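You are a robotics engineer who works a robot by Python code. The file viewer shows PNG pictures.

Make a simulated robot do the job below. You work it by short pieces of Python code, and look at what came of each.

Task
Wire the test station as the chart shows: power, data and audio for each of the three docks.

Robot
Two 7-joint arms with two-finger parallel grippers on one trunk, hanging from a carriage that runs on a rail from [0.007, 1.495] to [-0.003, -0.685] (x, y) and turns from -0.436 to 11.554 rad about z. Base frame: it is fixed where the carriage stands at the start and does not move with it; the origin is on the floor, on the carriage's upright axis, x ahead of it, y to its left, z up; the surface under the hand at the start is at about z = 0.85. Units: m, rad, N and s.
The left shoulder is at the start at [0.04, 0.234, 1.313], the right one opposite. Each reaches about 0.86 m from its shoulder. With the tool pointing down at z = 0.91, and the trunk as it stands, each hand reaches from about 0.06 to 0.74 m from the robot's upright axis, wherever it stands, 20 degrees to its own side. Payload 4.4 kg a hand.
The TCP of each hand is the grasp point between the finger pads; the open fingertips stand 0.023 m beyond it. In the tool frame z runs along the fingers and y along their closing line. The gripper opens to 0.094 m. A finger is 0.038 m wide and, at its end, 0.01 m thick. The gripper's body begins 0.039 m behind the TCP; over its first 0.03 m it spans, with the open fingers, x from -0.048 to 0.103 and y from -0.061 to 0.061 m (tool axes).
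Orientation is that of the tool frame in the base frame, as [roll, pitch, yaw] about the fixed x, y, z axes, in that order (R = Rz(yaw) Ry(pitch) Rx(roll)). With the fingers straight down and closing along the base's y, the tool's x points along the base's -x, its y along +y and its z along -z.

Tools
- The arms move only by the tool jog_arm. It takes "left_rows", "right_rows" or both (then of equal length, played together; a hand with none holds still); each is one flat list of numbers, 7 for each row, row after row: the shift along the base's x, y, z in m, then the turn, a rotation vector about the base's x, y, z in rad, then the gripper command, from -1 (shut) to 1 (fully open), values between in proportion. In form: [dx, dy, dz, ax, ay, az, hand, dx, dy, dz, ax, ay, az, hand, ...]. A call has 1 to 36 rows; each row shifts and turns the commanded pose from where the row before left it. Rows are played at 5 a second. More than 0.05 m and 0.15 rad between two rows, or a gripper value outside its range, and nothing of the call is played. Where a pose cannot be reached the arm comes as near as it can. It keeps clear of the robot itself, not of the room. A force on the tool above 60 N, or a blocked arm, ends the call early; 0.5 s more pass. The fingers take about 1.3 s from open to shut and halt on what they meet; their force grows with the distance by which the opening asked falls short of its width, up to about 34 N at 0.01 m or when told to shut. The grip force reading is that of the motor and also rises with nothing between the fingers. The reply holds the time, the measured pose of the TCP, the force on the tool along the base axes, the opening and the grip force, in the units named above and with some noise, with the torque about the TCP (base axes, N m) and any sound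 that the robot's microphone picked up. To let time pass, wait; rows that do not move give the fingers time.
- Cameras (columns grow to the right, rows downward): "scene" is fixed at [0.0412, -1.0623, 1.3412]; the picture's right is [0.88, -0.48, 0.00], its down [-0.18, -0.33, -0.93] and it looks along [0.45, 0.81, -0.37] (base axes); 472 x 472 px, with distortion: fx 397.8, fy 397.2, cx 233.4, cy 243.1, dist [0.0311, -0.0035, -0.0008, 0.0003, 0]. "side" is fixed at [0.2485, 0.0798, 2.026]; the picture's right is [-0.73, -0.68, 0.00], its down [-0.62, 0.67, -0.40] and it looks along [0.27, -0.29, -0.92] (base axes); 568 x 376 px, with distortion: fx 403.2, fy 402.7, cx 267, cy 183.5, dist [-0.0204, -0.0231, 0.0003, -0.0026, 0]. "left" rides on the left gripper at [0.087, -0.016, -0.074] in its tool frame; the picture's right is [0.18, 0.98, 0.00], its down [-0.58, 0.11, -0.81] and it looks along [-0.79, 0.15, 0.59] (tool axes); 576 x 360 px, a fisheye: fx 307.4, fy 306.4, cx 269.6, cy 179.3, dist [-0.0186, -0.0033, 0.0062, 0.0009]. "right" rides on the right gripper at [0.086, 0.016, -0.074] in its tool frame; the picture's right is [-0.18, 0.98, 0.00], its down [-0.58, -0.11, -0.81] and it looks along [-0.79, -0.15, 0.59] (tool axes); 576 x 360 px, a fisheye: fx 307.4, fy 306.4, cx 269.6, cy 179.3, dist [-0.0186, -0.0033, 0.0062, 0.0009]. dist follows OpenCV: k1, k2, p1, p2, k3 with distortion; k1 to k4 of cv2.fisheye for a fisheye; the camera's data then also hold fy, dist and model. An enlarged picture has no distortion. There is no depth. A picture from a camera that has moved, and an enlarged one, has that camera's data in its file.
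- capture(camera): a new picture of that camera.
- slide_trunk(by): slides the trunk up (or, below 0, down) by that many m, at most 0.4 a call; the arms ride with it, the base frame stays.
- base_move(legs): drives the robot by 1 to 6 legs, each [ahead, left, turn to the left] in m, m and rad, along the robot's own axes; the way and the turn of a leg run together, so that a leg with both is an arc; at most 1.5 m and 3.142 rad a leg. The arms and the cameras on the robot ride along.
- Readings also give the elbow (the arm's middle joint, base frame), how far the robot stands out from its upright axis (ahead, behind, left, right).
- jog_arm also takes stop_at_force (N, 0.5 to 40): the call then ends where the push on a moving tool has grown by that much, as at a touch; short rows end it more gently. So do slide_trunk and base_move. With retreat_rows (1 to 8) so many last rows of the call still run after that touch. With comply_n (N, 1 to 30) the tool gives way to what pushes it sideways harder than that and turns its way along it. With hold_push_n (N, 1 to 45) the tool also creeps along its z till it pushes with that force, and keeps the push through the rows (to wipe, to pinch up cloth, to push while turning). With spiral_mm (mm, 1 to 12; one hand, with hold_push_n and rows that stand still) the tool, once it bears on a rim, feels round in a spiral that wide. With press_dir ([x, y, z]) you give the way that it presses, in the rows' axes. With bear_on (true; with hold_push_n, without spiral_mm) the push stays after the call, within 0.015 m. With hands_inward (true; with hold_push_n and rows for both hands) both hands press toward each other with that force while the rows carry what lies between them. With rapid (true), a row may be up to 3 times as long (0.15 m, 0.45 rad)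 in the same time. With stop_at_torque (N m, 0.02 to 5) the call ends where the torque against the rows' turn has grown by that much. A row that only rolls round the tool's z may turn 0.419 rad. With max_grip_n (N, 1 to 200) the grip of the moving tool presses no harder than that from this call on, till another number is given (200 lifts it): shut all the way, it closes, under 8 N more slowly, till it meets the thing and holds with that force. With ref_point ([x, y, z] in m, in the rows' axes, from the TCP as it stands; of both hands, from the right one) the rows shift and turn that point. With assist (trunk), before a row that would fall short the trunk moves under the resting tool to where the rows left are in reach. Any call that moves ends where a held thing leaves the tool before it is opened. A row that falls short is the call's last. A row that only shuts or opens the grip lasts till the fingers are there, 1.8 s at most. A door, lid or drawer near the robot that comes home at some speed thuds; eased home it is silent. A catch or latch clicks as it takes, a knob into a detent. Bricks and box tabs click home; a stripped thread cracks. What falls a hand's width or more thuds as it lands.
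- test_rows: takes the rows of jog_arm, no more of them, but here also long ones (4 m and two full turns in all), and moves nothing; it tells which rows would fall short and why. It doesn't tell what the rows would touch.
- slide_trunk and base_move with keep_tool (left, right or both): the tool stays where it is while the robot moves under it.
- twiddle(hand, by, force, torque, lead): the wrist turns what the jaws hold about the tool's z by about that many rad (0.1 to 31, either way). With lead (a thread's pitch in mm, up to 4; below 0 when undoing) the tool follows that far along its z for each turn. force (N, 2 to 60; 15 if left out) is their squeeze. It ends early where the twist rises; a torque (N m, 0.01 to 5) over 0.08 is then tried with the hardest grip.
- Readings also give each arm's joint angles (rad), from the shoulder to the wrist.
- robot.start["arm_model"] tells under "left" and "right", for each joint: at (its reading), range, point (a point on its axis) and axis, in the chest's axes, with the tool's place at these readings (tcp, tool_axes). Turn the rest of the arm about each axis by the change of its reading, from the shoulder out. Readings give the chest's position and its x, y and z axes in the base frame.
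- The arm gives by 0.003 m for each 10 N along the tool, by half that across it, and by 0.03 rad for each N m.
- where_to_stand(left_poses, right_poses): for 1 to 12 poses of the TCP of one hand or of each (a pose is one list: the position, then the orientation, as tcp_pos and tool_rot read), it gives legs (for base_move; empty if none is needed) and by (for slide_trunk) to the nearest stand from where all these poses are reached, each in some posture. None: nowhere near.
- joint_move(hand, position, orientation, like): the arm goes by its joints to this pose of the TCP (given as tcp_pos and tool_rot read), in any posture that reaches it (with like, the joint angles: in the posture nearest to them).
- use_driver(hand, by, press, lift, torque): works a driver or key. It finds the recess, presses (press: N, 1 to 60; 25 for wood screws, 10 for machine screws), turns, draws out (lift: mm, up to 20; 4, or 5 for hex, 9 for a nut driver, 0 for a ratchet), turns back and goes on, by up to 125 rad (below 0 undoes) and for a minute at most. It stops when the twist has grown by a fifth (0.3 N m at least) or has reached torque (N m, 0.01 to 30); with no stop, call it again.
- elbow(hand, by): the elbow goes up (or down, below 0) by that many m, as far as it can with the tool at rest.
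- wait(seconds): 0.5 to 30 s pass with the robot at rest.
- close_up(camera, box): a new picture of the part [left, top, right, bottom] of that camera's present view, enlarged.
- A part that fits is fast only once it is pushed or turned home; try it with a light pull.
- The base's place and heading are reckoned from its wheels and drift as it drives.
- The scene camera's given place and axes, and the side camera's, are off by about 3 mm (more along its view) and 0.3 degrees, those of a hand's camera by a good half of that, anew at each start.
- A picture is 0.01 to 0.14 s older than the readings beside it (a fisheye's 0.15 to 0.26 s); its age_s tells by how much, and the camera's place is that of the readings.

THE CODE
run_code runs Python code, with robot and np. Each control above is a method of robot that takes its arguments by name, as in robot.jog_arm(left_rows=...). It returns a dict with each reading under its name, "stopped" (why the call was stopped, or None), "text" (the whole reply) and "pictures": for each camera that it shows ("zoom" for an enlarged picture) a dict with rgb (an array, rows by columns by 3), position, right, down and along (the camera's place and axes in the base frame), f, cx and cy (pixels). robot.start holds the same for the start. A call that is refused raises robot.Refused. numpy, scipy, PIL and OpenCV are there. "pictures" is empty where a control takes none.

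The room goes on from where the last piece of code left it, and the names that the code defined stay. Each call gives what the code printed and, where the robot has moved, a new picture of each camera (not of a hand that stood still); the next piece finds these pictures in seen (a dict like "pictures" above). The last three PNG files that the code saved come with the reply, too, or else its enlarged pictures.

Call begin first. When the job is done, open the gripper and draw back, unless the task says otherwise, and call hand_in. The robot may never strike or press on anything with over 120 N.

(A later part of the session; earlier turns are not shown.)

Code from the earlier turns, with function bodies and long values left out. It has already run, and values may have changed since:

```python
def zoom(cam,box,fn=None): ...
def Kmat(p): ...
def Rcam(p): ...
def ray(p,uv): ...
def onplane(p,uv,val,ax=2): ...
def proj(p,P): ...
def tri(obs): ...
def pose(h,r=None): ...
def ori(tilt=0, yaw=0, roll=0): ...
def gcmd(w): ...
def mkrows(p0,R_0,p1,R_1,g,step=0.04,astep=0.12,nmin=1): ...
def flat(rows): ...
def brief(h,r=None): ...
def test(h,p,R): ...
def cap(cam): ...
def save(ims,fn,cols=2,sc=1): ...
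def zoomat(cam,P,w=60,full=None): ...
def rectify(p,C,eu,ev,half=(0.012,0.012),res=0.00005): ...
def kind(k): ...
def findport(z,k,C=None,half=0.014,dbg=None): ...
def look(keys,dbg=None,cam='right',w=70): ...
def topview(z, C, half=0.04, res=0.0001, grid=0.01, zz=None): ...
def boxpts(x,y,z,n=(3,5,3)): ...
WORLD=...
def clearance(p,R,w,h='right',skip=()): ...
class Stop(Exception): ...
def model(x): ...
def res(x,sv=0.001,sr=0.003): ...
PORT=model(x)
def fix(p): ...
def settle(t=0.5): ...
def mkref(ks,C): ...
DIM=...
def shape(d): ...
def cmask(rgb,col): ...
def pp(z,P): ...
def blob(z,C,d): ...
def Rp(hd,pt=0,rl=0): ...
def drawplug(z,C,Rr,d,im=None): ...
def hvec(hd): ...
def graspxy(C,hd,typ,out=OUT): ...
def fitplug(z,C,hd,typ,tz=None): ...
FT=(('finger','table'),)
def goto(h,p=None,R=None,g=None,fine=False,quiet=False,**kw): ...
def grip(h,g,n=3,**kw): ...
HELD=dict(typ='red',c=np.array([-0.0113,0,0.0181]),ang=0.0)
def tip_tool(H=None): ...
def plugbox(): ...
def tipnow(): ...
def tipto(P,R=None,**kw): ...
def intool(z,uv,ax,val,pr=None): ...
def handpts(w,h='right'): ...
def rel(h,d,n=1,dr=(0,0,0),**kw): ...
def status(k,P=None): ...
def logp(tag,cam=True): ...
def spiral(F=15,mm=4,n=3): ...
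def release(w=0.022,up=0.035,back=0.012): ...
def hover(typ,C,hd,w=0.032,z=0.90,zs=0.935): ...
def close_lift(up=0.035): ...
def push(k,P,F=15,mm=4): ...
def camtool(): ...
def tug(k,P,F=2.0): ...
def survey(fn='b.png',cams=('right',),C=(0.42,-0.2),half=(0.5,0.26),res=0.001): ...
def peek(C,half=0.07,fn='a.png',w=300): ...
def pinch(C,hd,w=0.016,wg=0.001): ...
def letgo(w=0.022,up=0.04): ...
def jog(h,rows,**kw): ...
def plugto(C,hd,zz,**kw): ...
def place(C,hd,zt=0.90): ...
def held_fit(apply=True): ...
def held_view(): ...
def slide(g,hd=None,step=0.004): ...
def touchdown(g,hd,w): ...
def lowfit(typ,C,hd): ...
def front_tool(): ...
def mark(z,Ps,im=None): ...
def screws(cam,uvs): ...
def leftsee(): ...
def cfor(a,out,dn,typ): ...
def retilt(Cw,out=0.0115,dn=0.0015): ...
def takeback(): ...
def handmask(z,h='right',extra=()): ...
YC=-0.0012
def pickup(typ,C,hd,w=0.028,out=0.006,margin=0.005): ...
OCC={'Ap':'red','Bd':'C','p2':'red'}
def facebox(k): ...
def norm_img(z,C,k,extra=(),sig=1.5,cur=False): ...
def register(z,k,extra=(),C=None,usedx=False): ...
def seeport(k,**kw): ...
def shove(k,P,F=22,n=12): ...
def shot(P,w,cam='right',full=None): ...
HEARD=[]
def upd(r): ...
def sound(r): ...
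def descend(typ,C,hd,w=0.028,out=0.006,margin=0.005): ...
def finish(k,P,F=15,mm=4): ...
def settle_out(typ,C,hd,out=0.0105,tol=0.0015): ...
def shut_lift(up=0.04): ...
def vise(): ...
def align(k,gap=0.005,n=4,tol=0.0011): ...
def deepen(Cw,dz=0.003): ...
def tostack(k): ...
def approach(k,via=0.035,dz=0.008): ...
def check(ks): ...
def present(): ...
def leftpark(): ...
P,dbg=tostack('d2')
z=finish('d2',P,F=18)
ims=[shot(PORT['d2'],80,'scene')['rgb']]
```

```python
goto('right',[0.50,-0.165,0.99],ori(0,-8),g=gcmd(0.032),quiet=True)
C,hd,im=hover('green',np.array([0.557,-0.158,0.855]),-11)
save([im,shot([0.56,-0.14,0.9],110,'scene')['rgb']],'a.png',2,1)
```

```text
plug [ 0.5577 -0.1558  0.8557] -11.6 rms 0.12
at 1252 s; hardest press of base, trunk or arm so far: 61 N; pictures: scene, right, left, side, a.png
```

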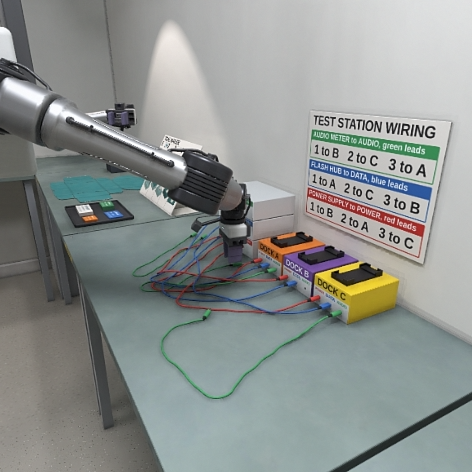

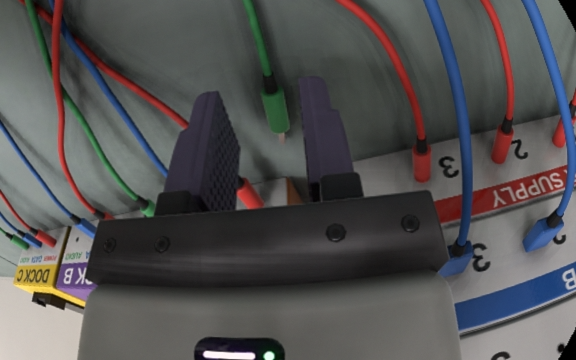

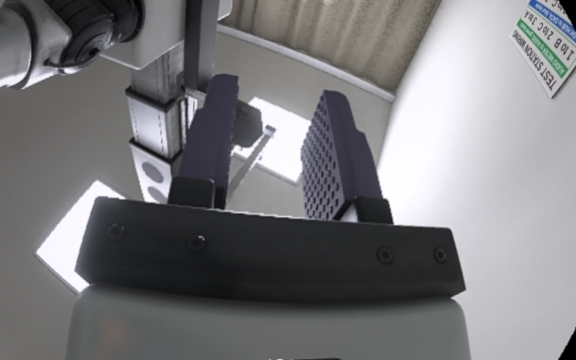

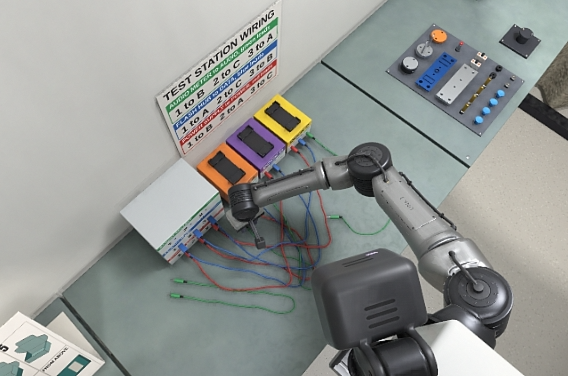

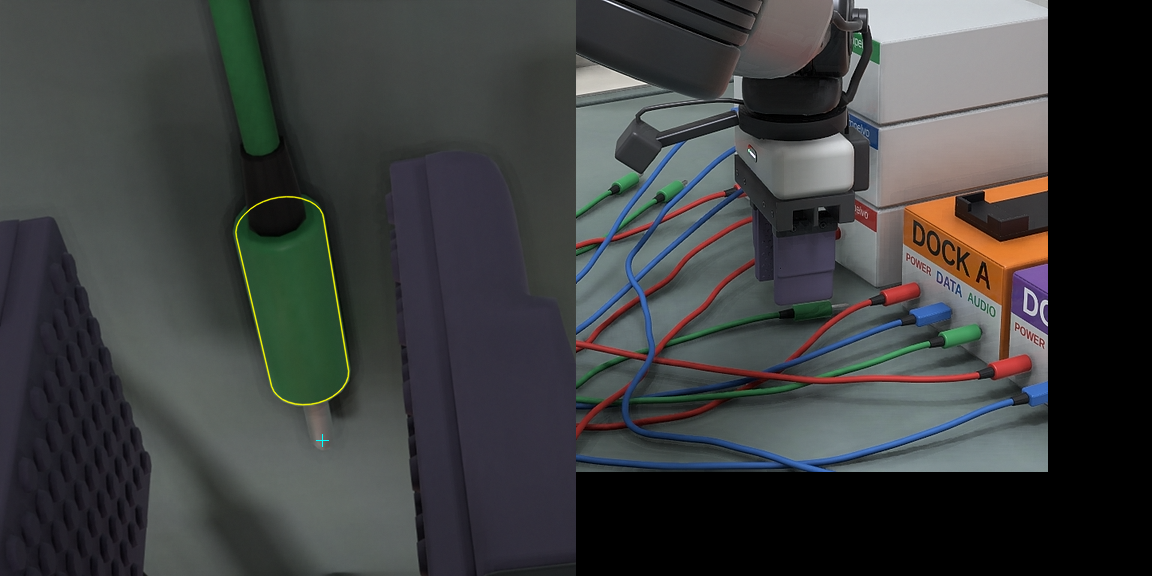

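```python
ims=pickup('green',C,hd,w=0.026,out=0.008)
print(HELD)
p,R=pose('right')
r=goto('right',[0.52,-0.155,1.03],ori(0,0),step=0.012,stop_at_force=4,ok=True);print(r['stopped'])
save(ims+[shot([0.50,-0.14,0.92],130,'scene')['rgb']],'b.png',3,1)
```

```text
low: tool [-13.1  -2.2  25. ] out 6.6 hd -11.5 rms 0.09
right t=1256.0 [ 0.5443 -0.1516  0.8735] tilt/roll/yaw [  0.    0.1 -11.4] F [-0.4, -0.3, 2.0] w 0.0265 g 0.0 
  down: tool [-11.9  -1.9  17.8] out 5.4 hd -11.3 rms 0.07
right t=1259.5 [ 0.5416 -0.1521  0.9069] tilt/roll/yaw [  0.    0.1 -11.4] F [-0.7, -0.3, -0.5] w 0.0099 g 33.9 
  held dz 0.5 mm
{'typ': 'green', 'c': array([-0.0119, -0.0012,  0.0178]), 'ang': 0.0}
right t=1265.5 [ 0.5183 -0.155   1.0283] tilt/roll/yaw [ 0.1 -0.1 -0.1] F [-0.4, -0.9, -1.3] w 0.0099 g 34.0 
None
at 1265 s; hardest press of base, trunk or arm so far: 61 N; pictures: scene, right, side, b.png
```

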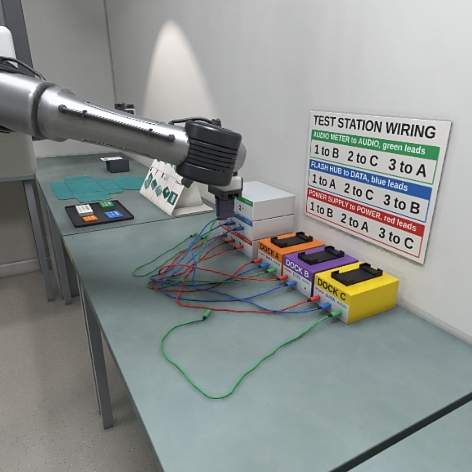

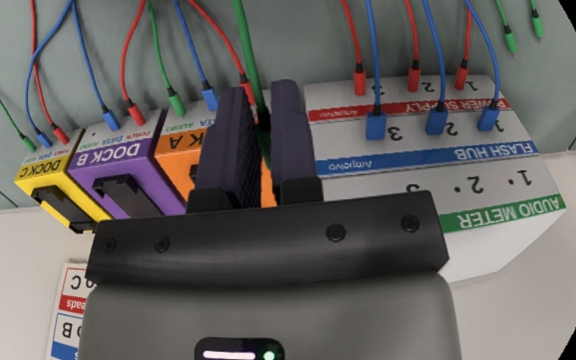

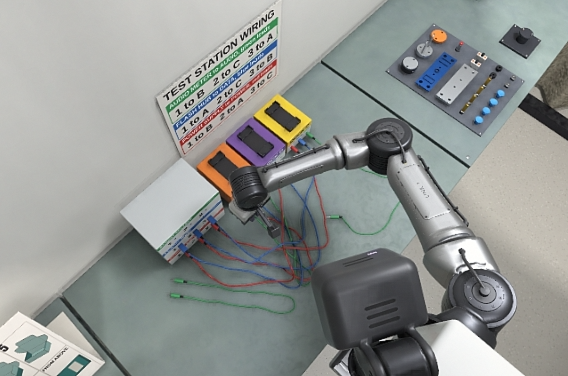

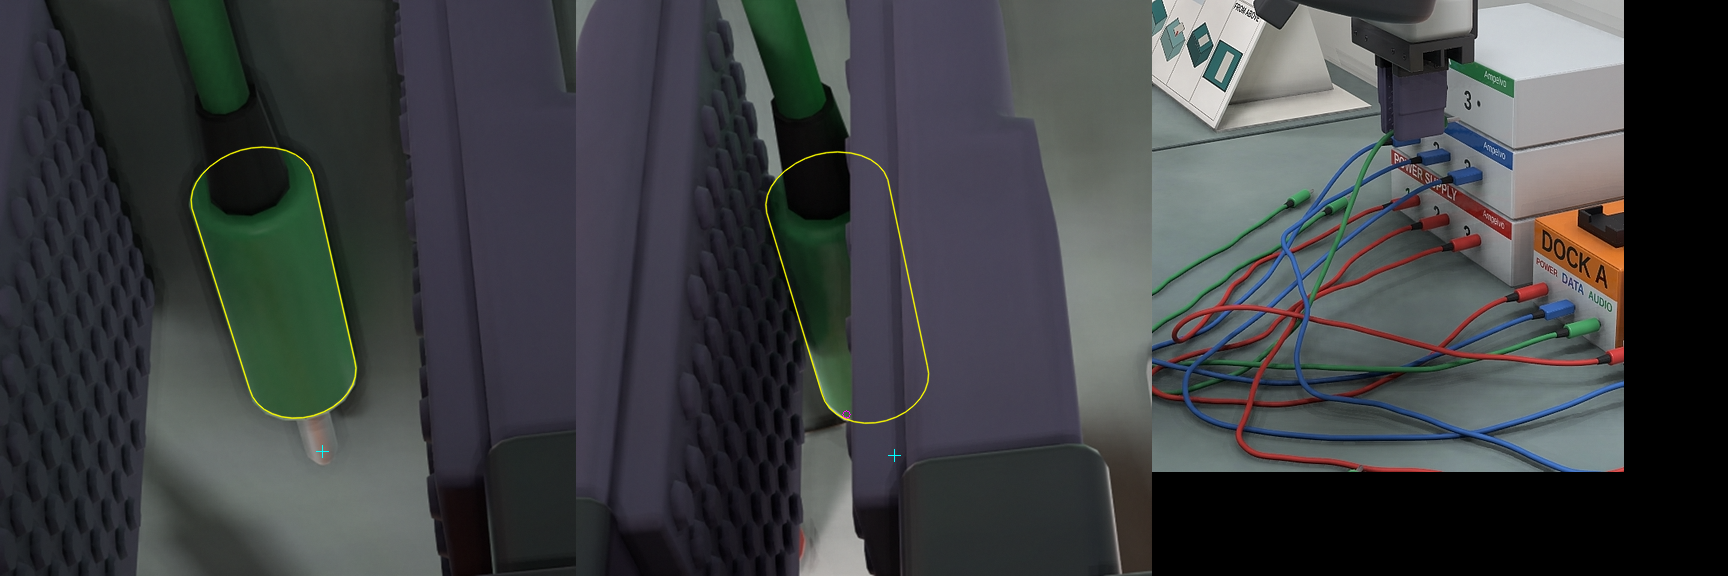

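```python
k='a3'
r=tipto([0.575,PORT[k][1],PORT[k][2]+0.015],ori(0,0),step=0.012,stop_at_force=4,ok=True);print(r['stopped'])
if not r['stopped']:
    P,dbg=approach(k,via=0.02,dz=0.005)
    brief('right')
    save([dbg],'c.png',1,1)
    save([shot(PORT[k],160)['rgb'],shot(PORT[k],80,'scene')['rgb']],'d.png',2,1)
```

```text
right t=1269.5 [ 0.5428 -0.0822  1.0294] tilt/roll/yaw [ 0.1 -0.1 -0.1] F [-0.2, -0.2, -0.7] w 0.0099 g 33.8 
None
  port a3 shift [0.  1.  1.3] port-tip mm [6.1 0.5 0. ] {'ny': 2761, 'nz': 12932, 'cy': 0.95, 'cz': 0.92} 
right t=1272.0 [ 0.5746 -0.083   1.0147] tilt/roll/yaw [-0.  -0.2 -0.1] F [-0.2, -0.4, 0.1] w 0.0099 g 34.2
at 1272 s; hardest press of base, trunk or arm so far: 61 N; pictures: scene, right, side, c.png, d.png
```

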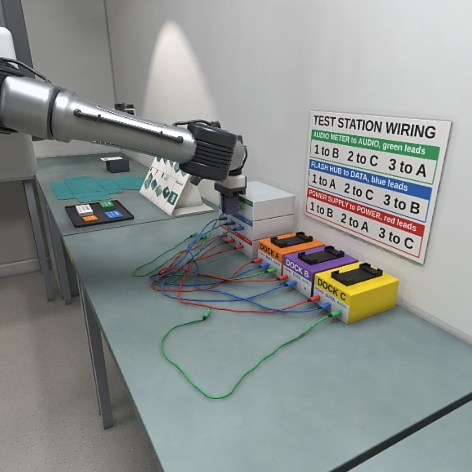

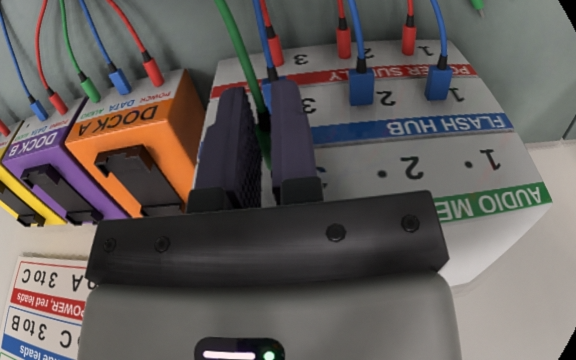

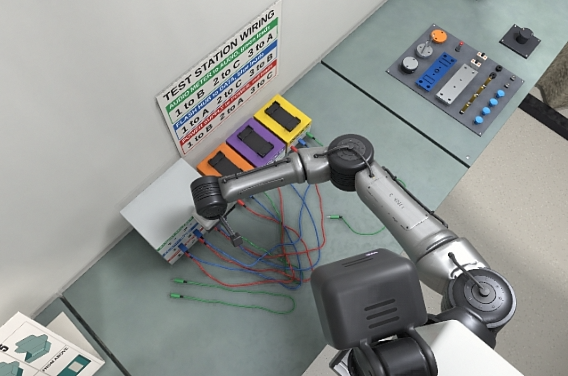

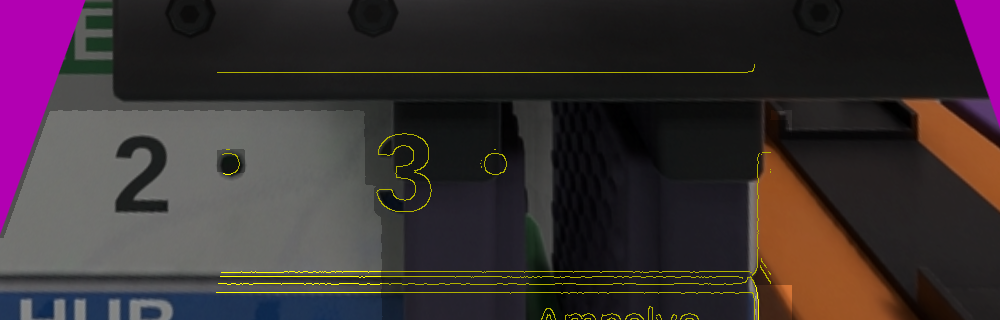

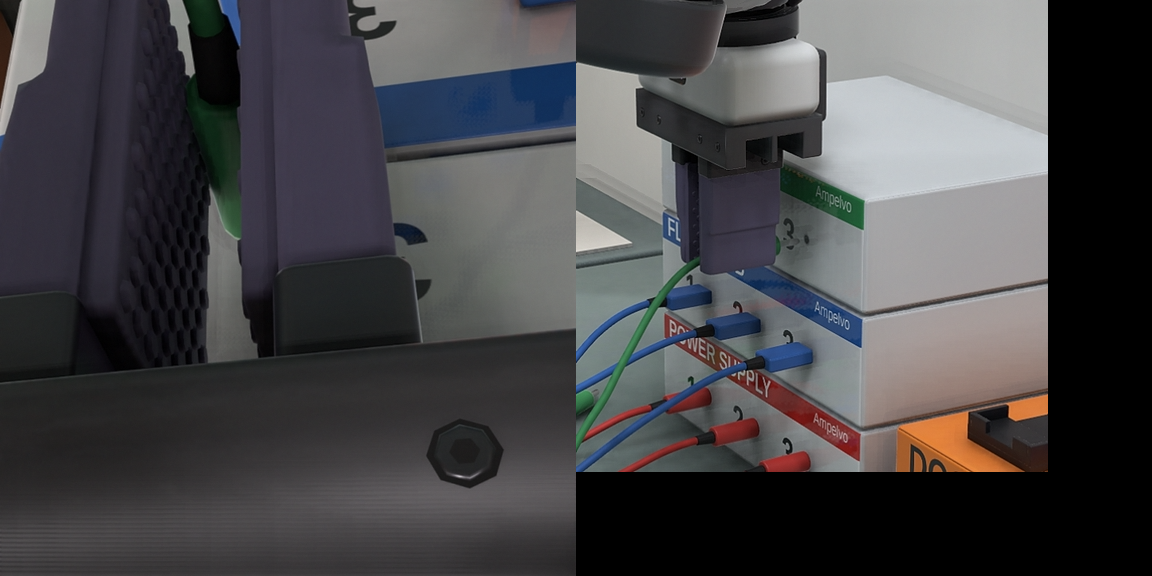

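```python
d,snap=push(k,P,15,4)
seeport(k)
save([shot(PORT[k],160)['rgb'],shot(PORT[k],80,'scene')['rgb']],'a.png',2,1)
```

```text
!! 1276.7 heard: snap
   >> the right tool went since the first touch: [0.0099, 0.0, 0.0012]
   stopped in row 3 (right hand): it sank and bears again, or is held from two sides; the commanded pose is now the measured one
  tip-port mm [11.  -0.2 -1. ] F [-5.6, -0.9, -0.2] T [0.01, 0.03, -0.01] w 0.0099
  port a3 shift [0.1 0.4 1. ] port-tip mm [-11.6   0.6  -0.2] {'ny': 5850, 'nz': 19635, 'cy': 0.85, 'cz': 0.85}
at 1277 s; hardest press of base, trunk or arm so far: 61 N; pictures: scene, right, left, side, a.png
```

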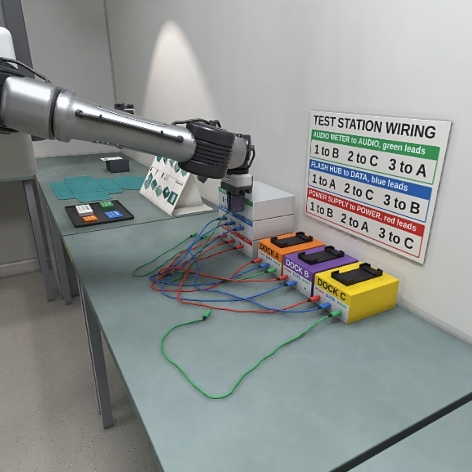

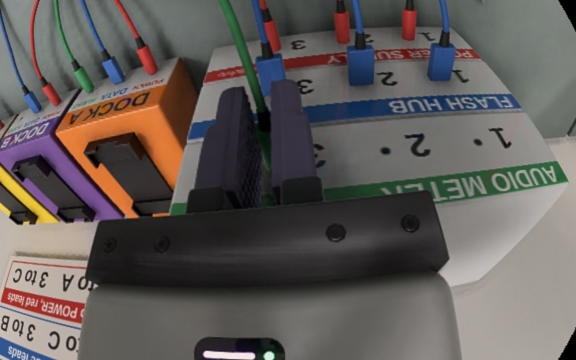

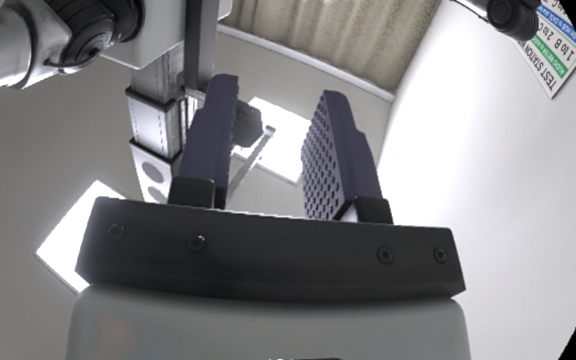

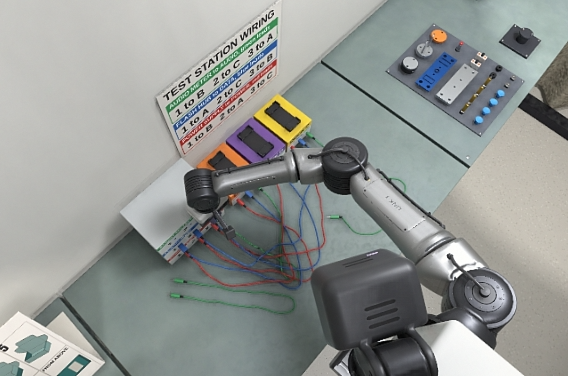

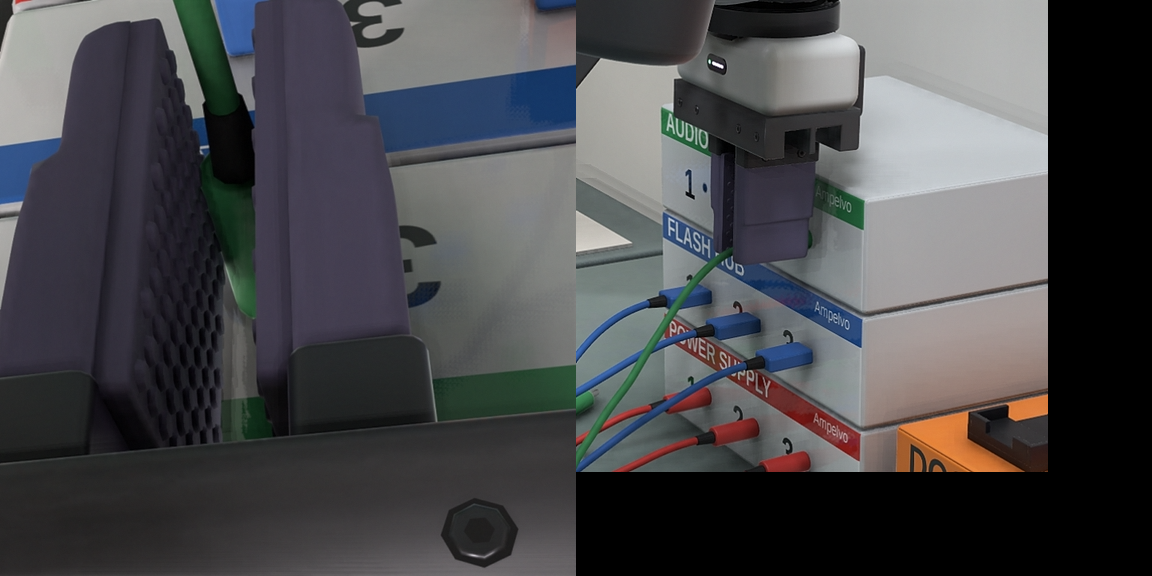

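```python
OCC[k]='green'
release()
goto('right',[0.55,-0.092,1.07],ori(0,0),g=gcmd(0.07),quiet=True)
z1=shot(PORT[k]+[-0.012,0,0],90)
goto('right',[0.56,-0.10,1.13],ori(-15,-30),quiet=True)
goto('right',[0.596,-0.084,1.135],ori(-32,-90))
z2=shot(PORT[k]+[-0.012,0,0],70)
save([z1['rgb'],z2['rgb'],shot(PORT[k],60,'scene')['rgb']],'b.png',3,1)
```

```text
right t=1289.1 [ 0.5949 -0.0839  1.1328] tilt/roll/yaw [-32.2   0.  -89.9] F [-0.1, 0.0, 0.5] w 0.0697 g 0.0
at 1289 s; hardest press of base, trunk or arm so far: 61 N; pictures: scene, right, left, side, b.png
```

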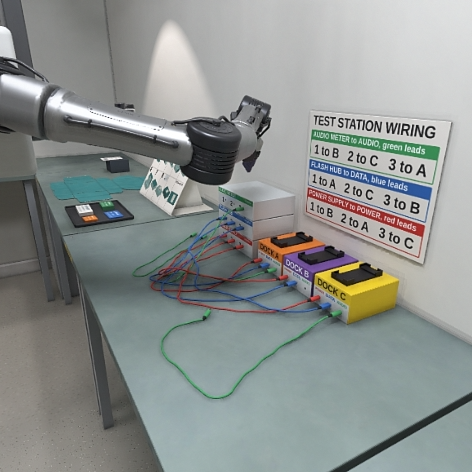

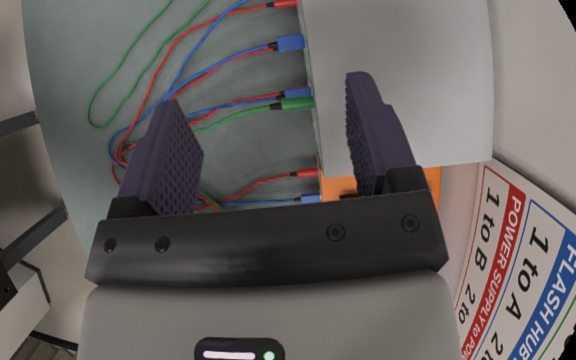

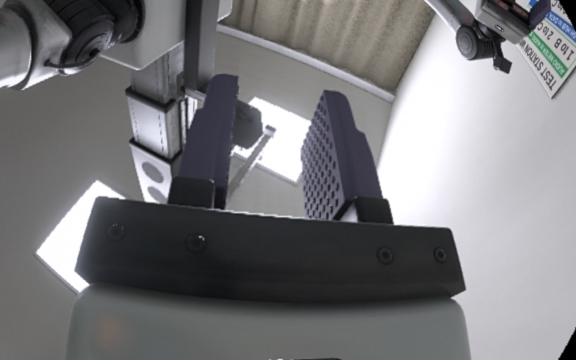

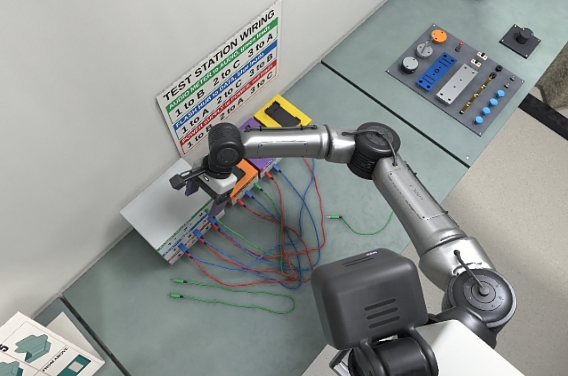

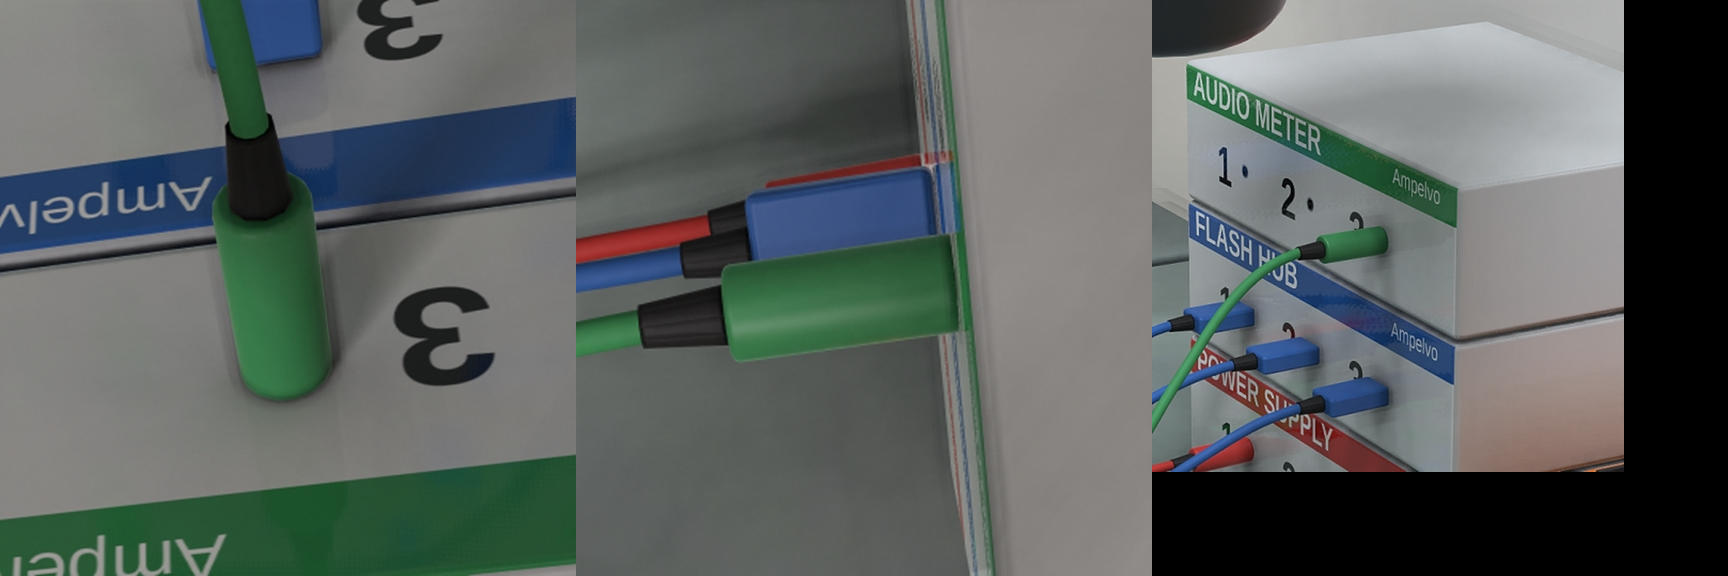

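```python
goto('right',[0.585,-0.24,1.135],ori(-32,-90),quiet=True)
goto('right',[0.596,-0.265,1.02],ori(-32,-90))
z1=shot(PORT['Aa']+[-0.012,0.0,0],70);z2=shot(PORT['Ad']+[-0.012,0.02,0],110)
save([z1['rgb'],z2['rgb'],shot(PORT['Aa'],60,'scene')['rgb']],'c.png',3,1)
```

```text
right t=1292.6 [ 0.5948 -0.2673  1.0199] tilt/roll/yaw [-31.8  -0.  -90. ] F [-0.6, 0.0, 0.0] w 0.0697 g 0.0
at 1293 s; hardest press of base, trunk or arm so far: 61 N; pictures: scene, right, side, c.png
```

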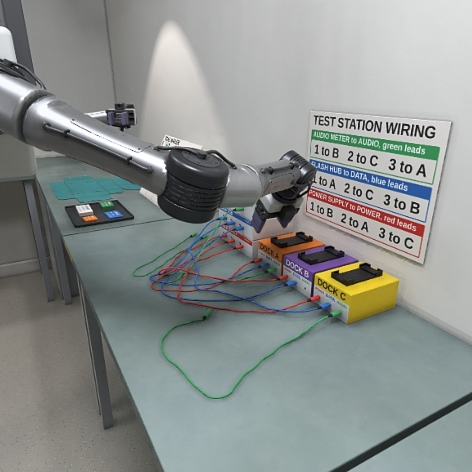

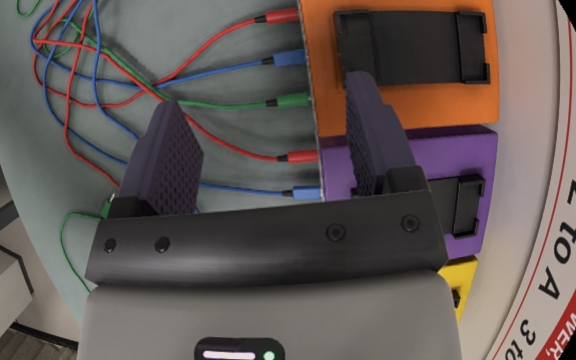

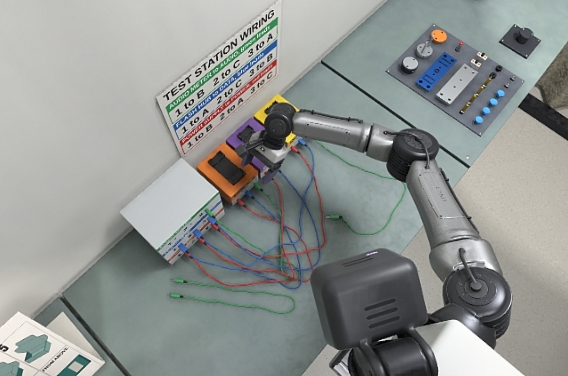

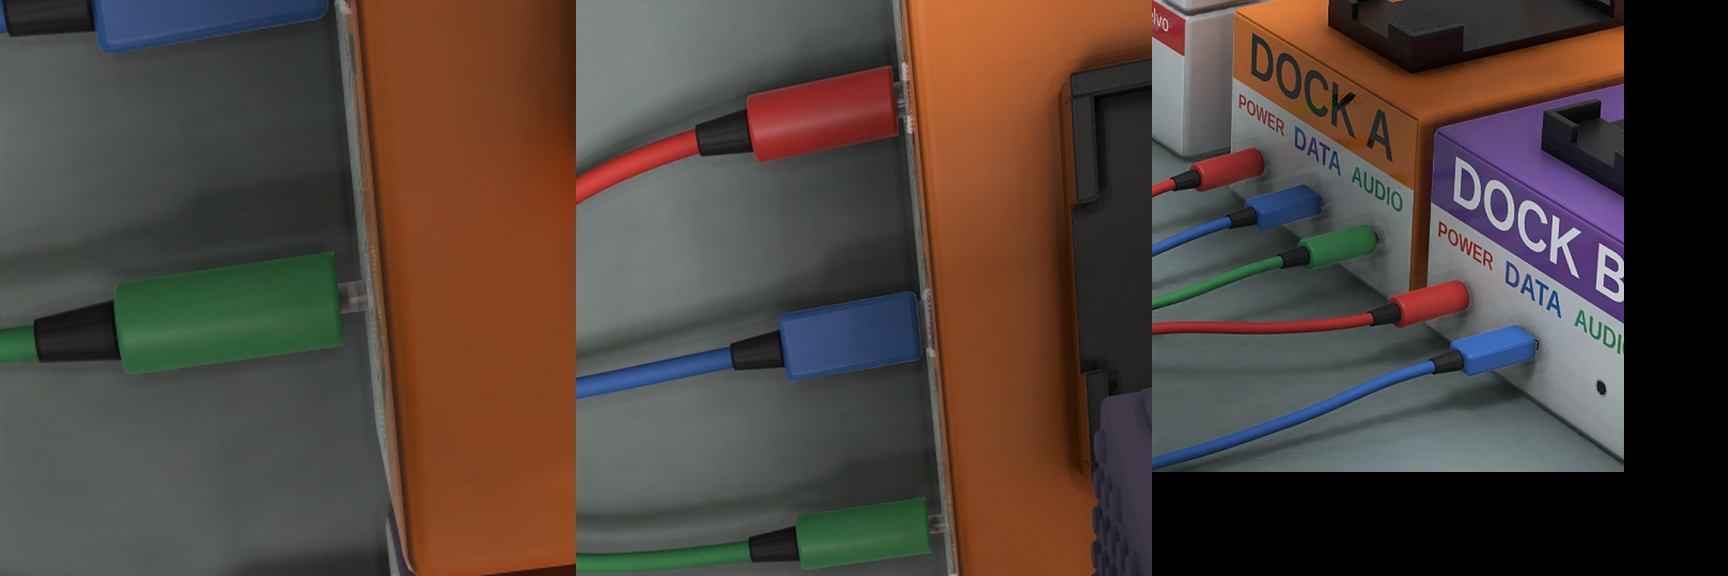

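```python
goto('right',[0.55,-0.29,1.07],ori(-20,-50),quiet=True)
goto('right',[0.55,-0.27,0.99],ori(0,0),g=gcmd(0.024),quiet=True)
k='Aa'
goto('right',[0.584,PORT[k][1],0.925],ori(0,0),step=0.015)
z=shot(PORT[k]+[-0.015,0,0],110)
C0=PORT[k]+[-0.0154,0,0]
C,hd,rms,im=fitplug(z,C0,0,'green',PORT[k][2]-0.00515);print(C,hd,rms,C0)
save([im],'a.png',1,1)
```

```text
right t=1299.5 [ 0.5849 -0.2648  0.9249] tilt/roll/yaw [-0.2 -0.3  0.1] F [-0.3, -0.4, 0.3] w 0.0237 g 0.1 
[ 0.6029 -0.2656  0.8714] -4.320162713966719 0.37848467126189034 [ 0.6021 -0.2654  0.8714]
at 1299 s; hardest press of base, trunk or arm so far: 61 N; pictures: scene, right, side, a.png
```

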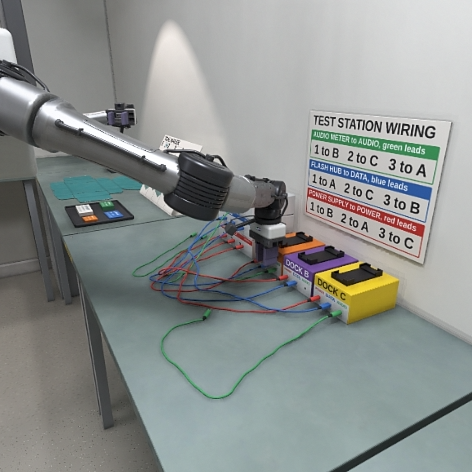

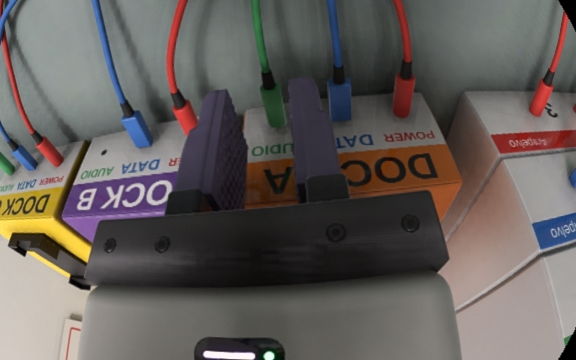

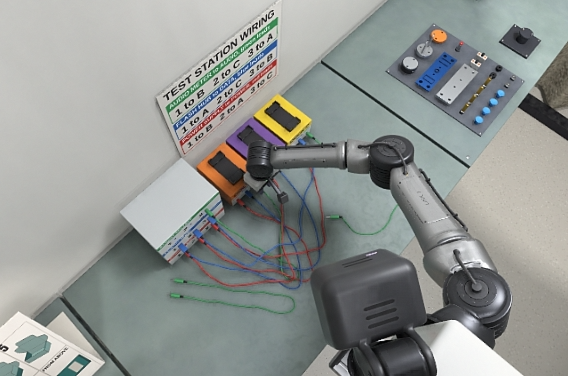

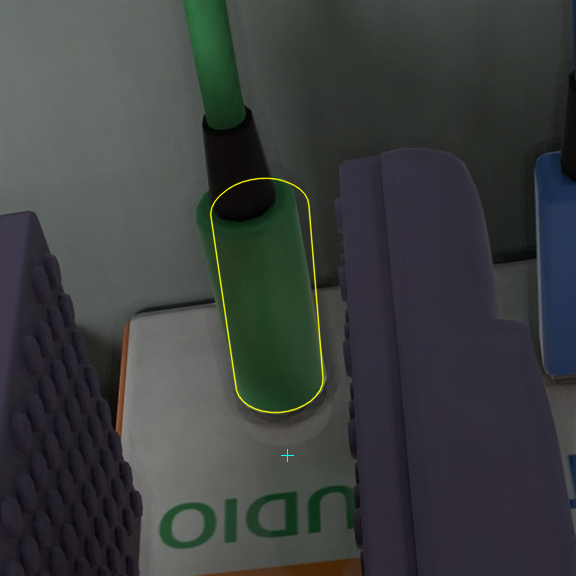

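```python
print(WORLD)
def regrip(k,out=0.008,gap=0.0027):
    Cc=PORT[k]+[-gap-0.0125,0,0]
    g=np.array([Cc[0]+0.0125-out-0.019,Cc[1]-YC,Cc[2]+0.0178])
    goto('right',g+[0,0,0.012],ori(0,0),g=gcmd(0.022),step=0.01,skip=FT,margin=0.002,quiet=True)
    goto('right',g,ori(0,0),step=0.006,skip=FT,margin=0.002,quiet=True,fine=True)
    z=shot(Cc,110);p,R=z['tcp']['right'];c=R.inv().apply(Cc-p);print('c',c*1000);brief('right')
    im=drawplug(z,Cc,Rp(0),DIM['green'])
    HELD.update(typ='green',c=np.array([c[0],YC,c[2]]),ang=0.0)
    return im
im=regrip('Aa')
save([im,shot(PORT[k],70,'scene')['rgb']],'b.png',2,1)
```

```text
{'stack': ([0.616, -0.139, 0], [0.78, 0.079, 1.031]), 'docks': ([0.616, -0.54, 0], [0.78, -0.172, 0.921]), 'cradle': ([0.639, -0.51, 0], [0.78, -0.2, 0.94]), 'wall': ([0.79, -3, 0], [2, 3, 3]), 'table': ([0.144, -3, 0], [2, 3, 0.85]), 'sign': ([0.59, 0.355, 0], [0.8, 0.8, 1.09]), 'sign2': ([0.545, 0.355, 0], [0.8, 0.8, 0.96])}
c [-13.8255  -1.5974  19.513 ]
right t=1303.4 [ 0.5882 -0.264   0.8894] tilt/roll/yaw [0.1 0.1 0.2] F [-1.0, -1.0, -0.4] w 0.0218 g 0.1
at 1303 s; hardest press of base, trunk or arm so far: 61 N; pictures: scene, right, side, b.png
```

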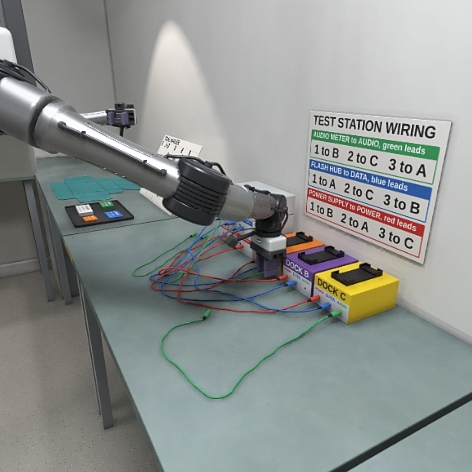

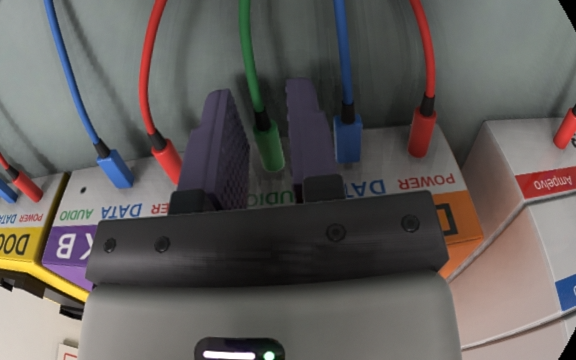

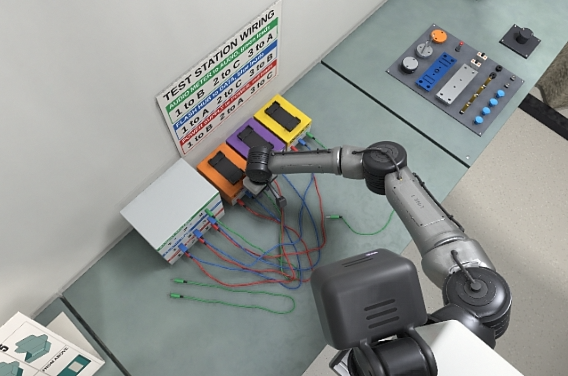

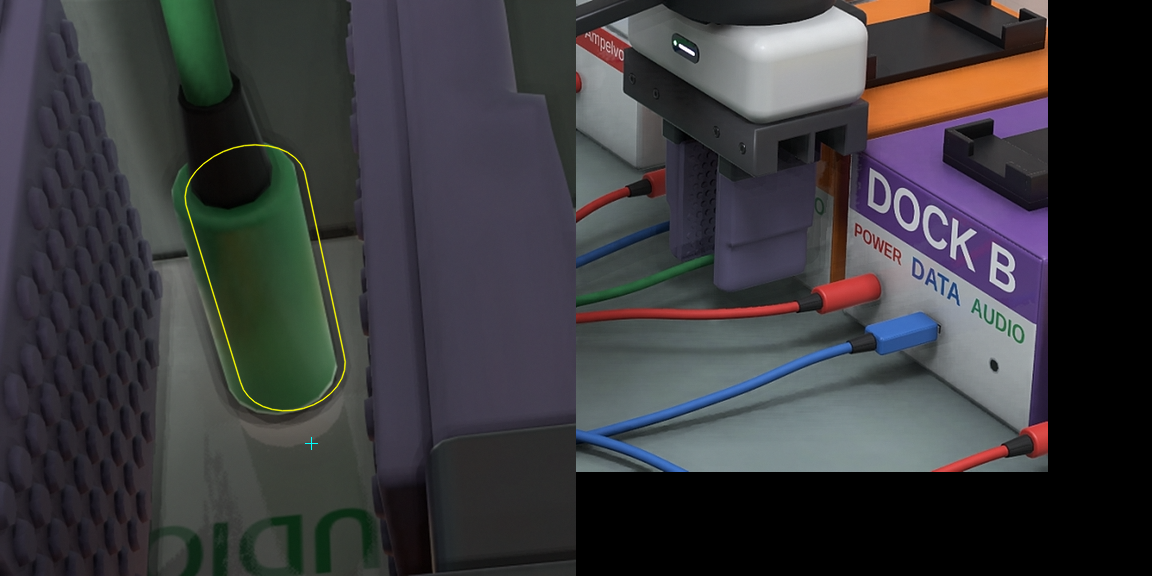

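```python
rel('right',[0,-0.0012,-0.001],2);settle(0.8)
r=grip('right',-1,8,comply_n=2);sound(r);settle();brief('right')
p,R=pose('right');HELD['c']=R.inv().apply(PORT[k]+[-0.0027-0.0125,0,0]-p);HELD['c'][1]=YC
P=PORT[k].copy();status(k,P);seeport(k)
d,snap=shove(k,P,18,12)
seeport(k)
save([shot(PORT[k]+[-0.012,0,0],110)['rgb'],shot(PORT[k],70,'scene')['rgb']],'c.png',2,1)
```

```text
right t=1307.6 [ 0.5883 -0.265   0.8888] tilt/roll/yaw [0.1 0.1 0.1] F [0.0, -0.4, 0.0] w 0.0095 g 33.8 
  tip-port mm [ 9.3 -0.7  0. ] F [0.0, 0.1, 0.8] T [0.01, -0.02, -0.02] w 0.0095
  port Aa shift [ 0.  -1.4 -0.8] port-tip mm [-9.  -0.4 -1. ] {'ny': 4498, 'nz': 6461, 'cy': 0.98, 'cz': 0.89} 
   !! 1310.8 heard: snap
  shove None [-14.41, 0.05, 6.24] [0.07, -0.43, 0.05] [12.9 -2.1 -0.5]
  tip-port mm [12.9 -2.1 -0.5] F [-17.5, 0.0, 4.7] T [0.05, -0.47, 0.06] w 0.0096
  port Aa shift [ 0.1 -1.7  1.6] port-tip mm [-14.5  -0.9   0.6] {'ny': 5435, 'nz': 7239, 'cy': 0.73, 'cz': 0.81}
at 1311 s; hardest press of base, trunk or arm so far: 61 N; pictures: scene, right, left, side, c.png
```

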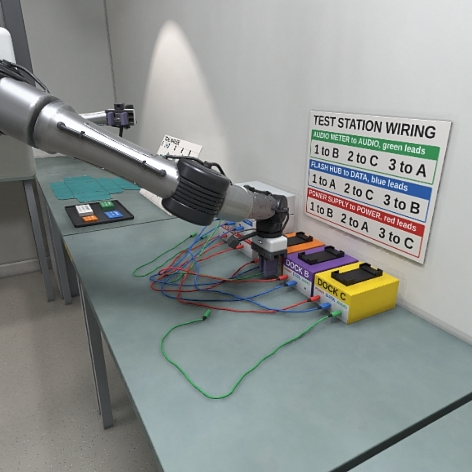

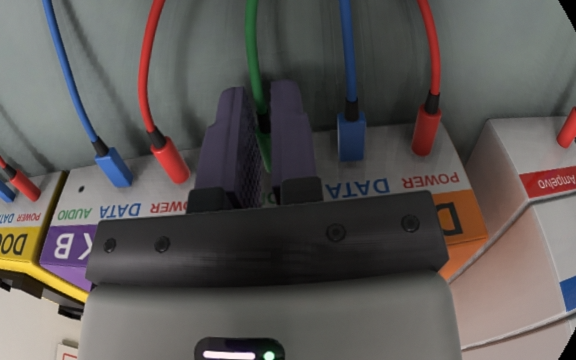

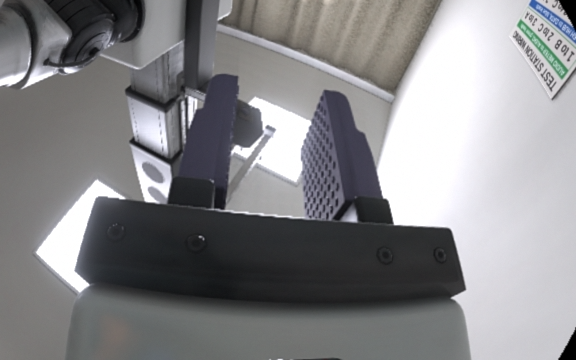

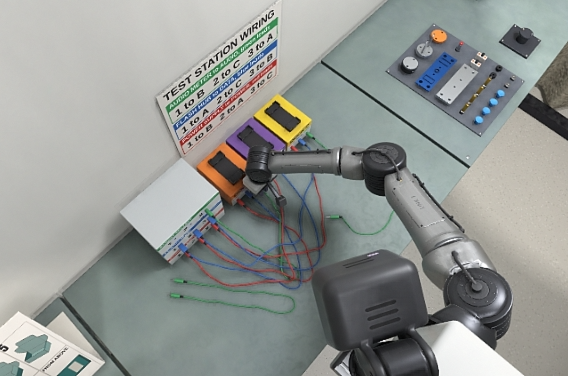

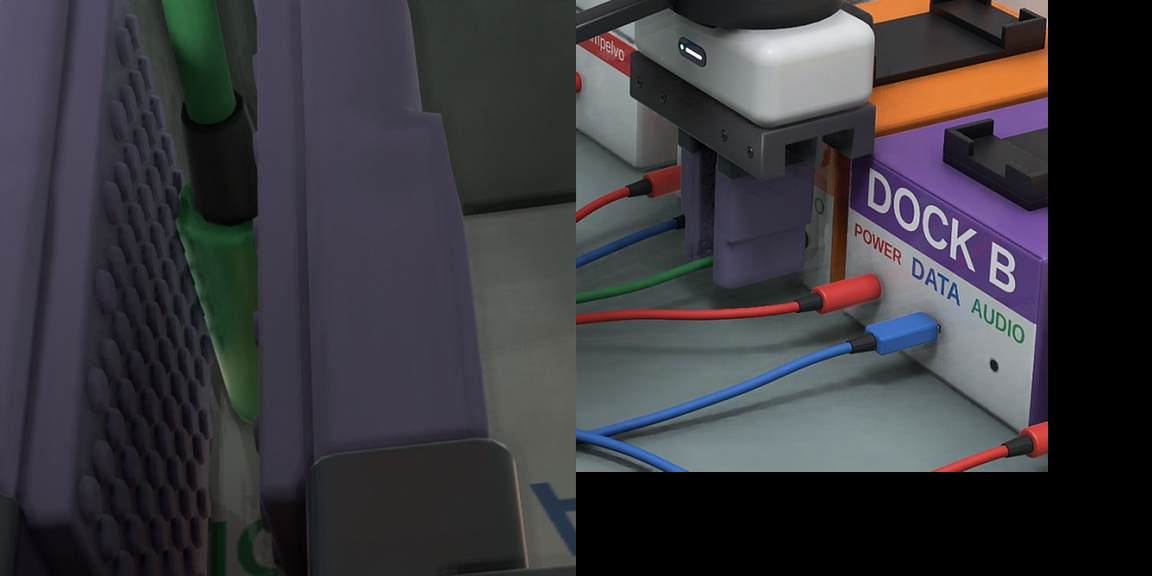

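```python
print(HEARD)
def unload(n=5):
    for i in range(n):
        r=settle(0.6);f=np.array(r['right_mean force'])
        if np.linalg.norm(f)<4: break
        rel('right',np.clip(f*0.00012,-0.0015,0.0015),1)
    brief('right')
unload()
release()
goto('right',[0.56,-0.27,0.96],ori(0,0),g=gcmd(0.024),quiet=True)
z1=shot(PORT['Aa']+[-0.012,0,0],90)
k='Ca'
goto('right',[0.56,PORT[k][1],0.96],ori(0,0),quiet=True)
goto('right',[0.584,PORT[k][1],0.925],ori(0,0),step=0.015)
Cc=PORT[k]+[-0.0152,0,0];z=shot(Cc,110)
save([z1['rgb'],drawplug(z,Cc,Rp(0),DIM['green']),shot(PORT['Aa'],60,'scene')['rgb']],'a.png',3,1)
```

```text
[(424.7, 'heard: snap'), (620.2, 'heard: snap'), (752.9, 'heard: snap'), (829.8, 'heard: snap'), (920.4, 'heard: snap'), (994.1, 'heard: snap'), (1037.4, 'heard: snap'), (1110.0, 'heard: snap'), (1234.3, 'heard: snap'), (1276.7, 'heard: snap'), (1310.8, 'heard: snap')]
right t=1316.6 [ 0.5918 -0.2665  0.8881] tilt/roll/yaw [0.4 0.2 0.3] F [-3.8, 0.7, -1.6] w 0.0096 g 33.7 
right t=1326.6 [ 0.5848 -0.5175  0.9262] tilt/roll/yaw [-0.   0.   0.1] F [-0.3, 0.4, -0.1] w 0.0232 g 0.0
at 1327 s; hardest press of base, trunk or arm so far: 61 N; pictures: scene, right, left, side, a.png
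```

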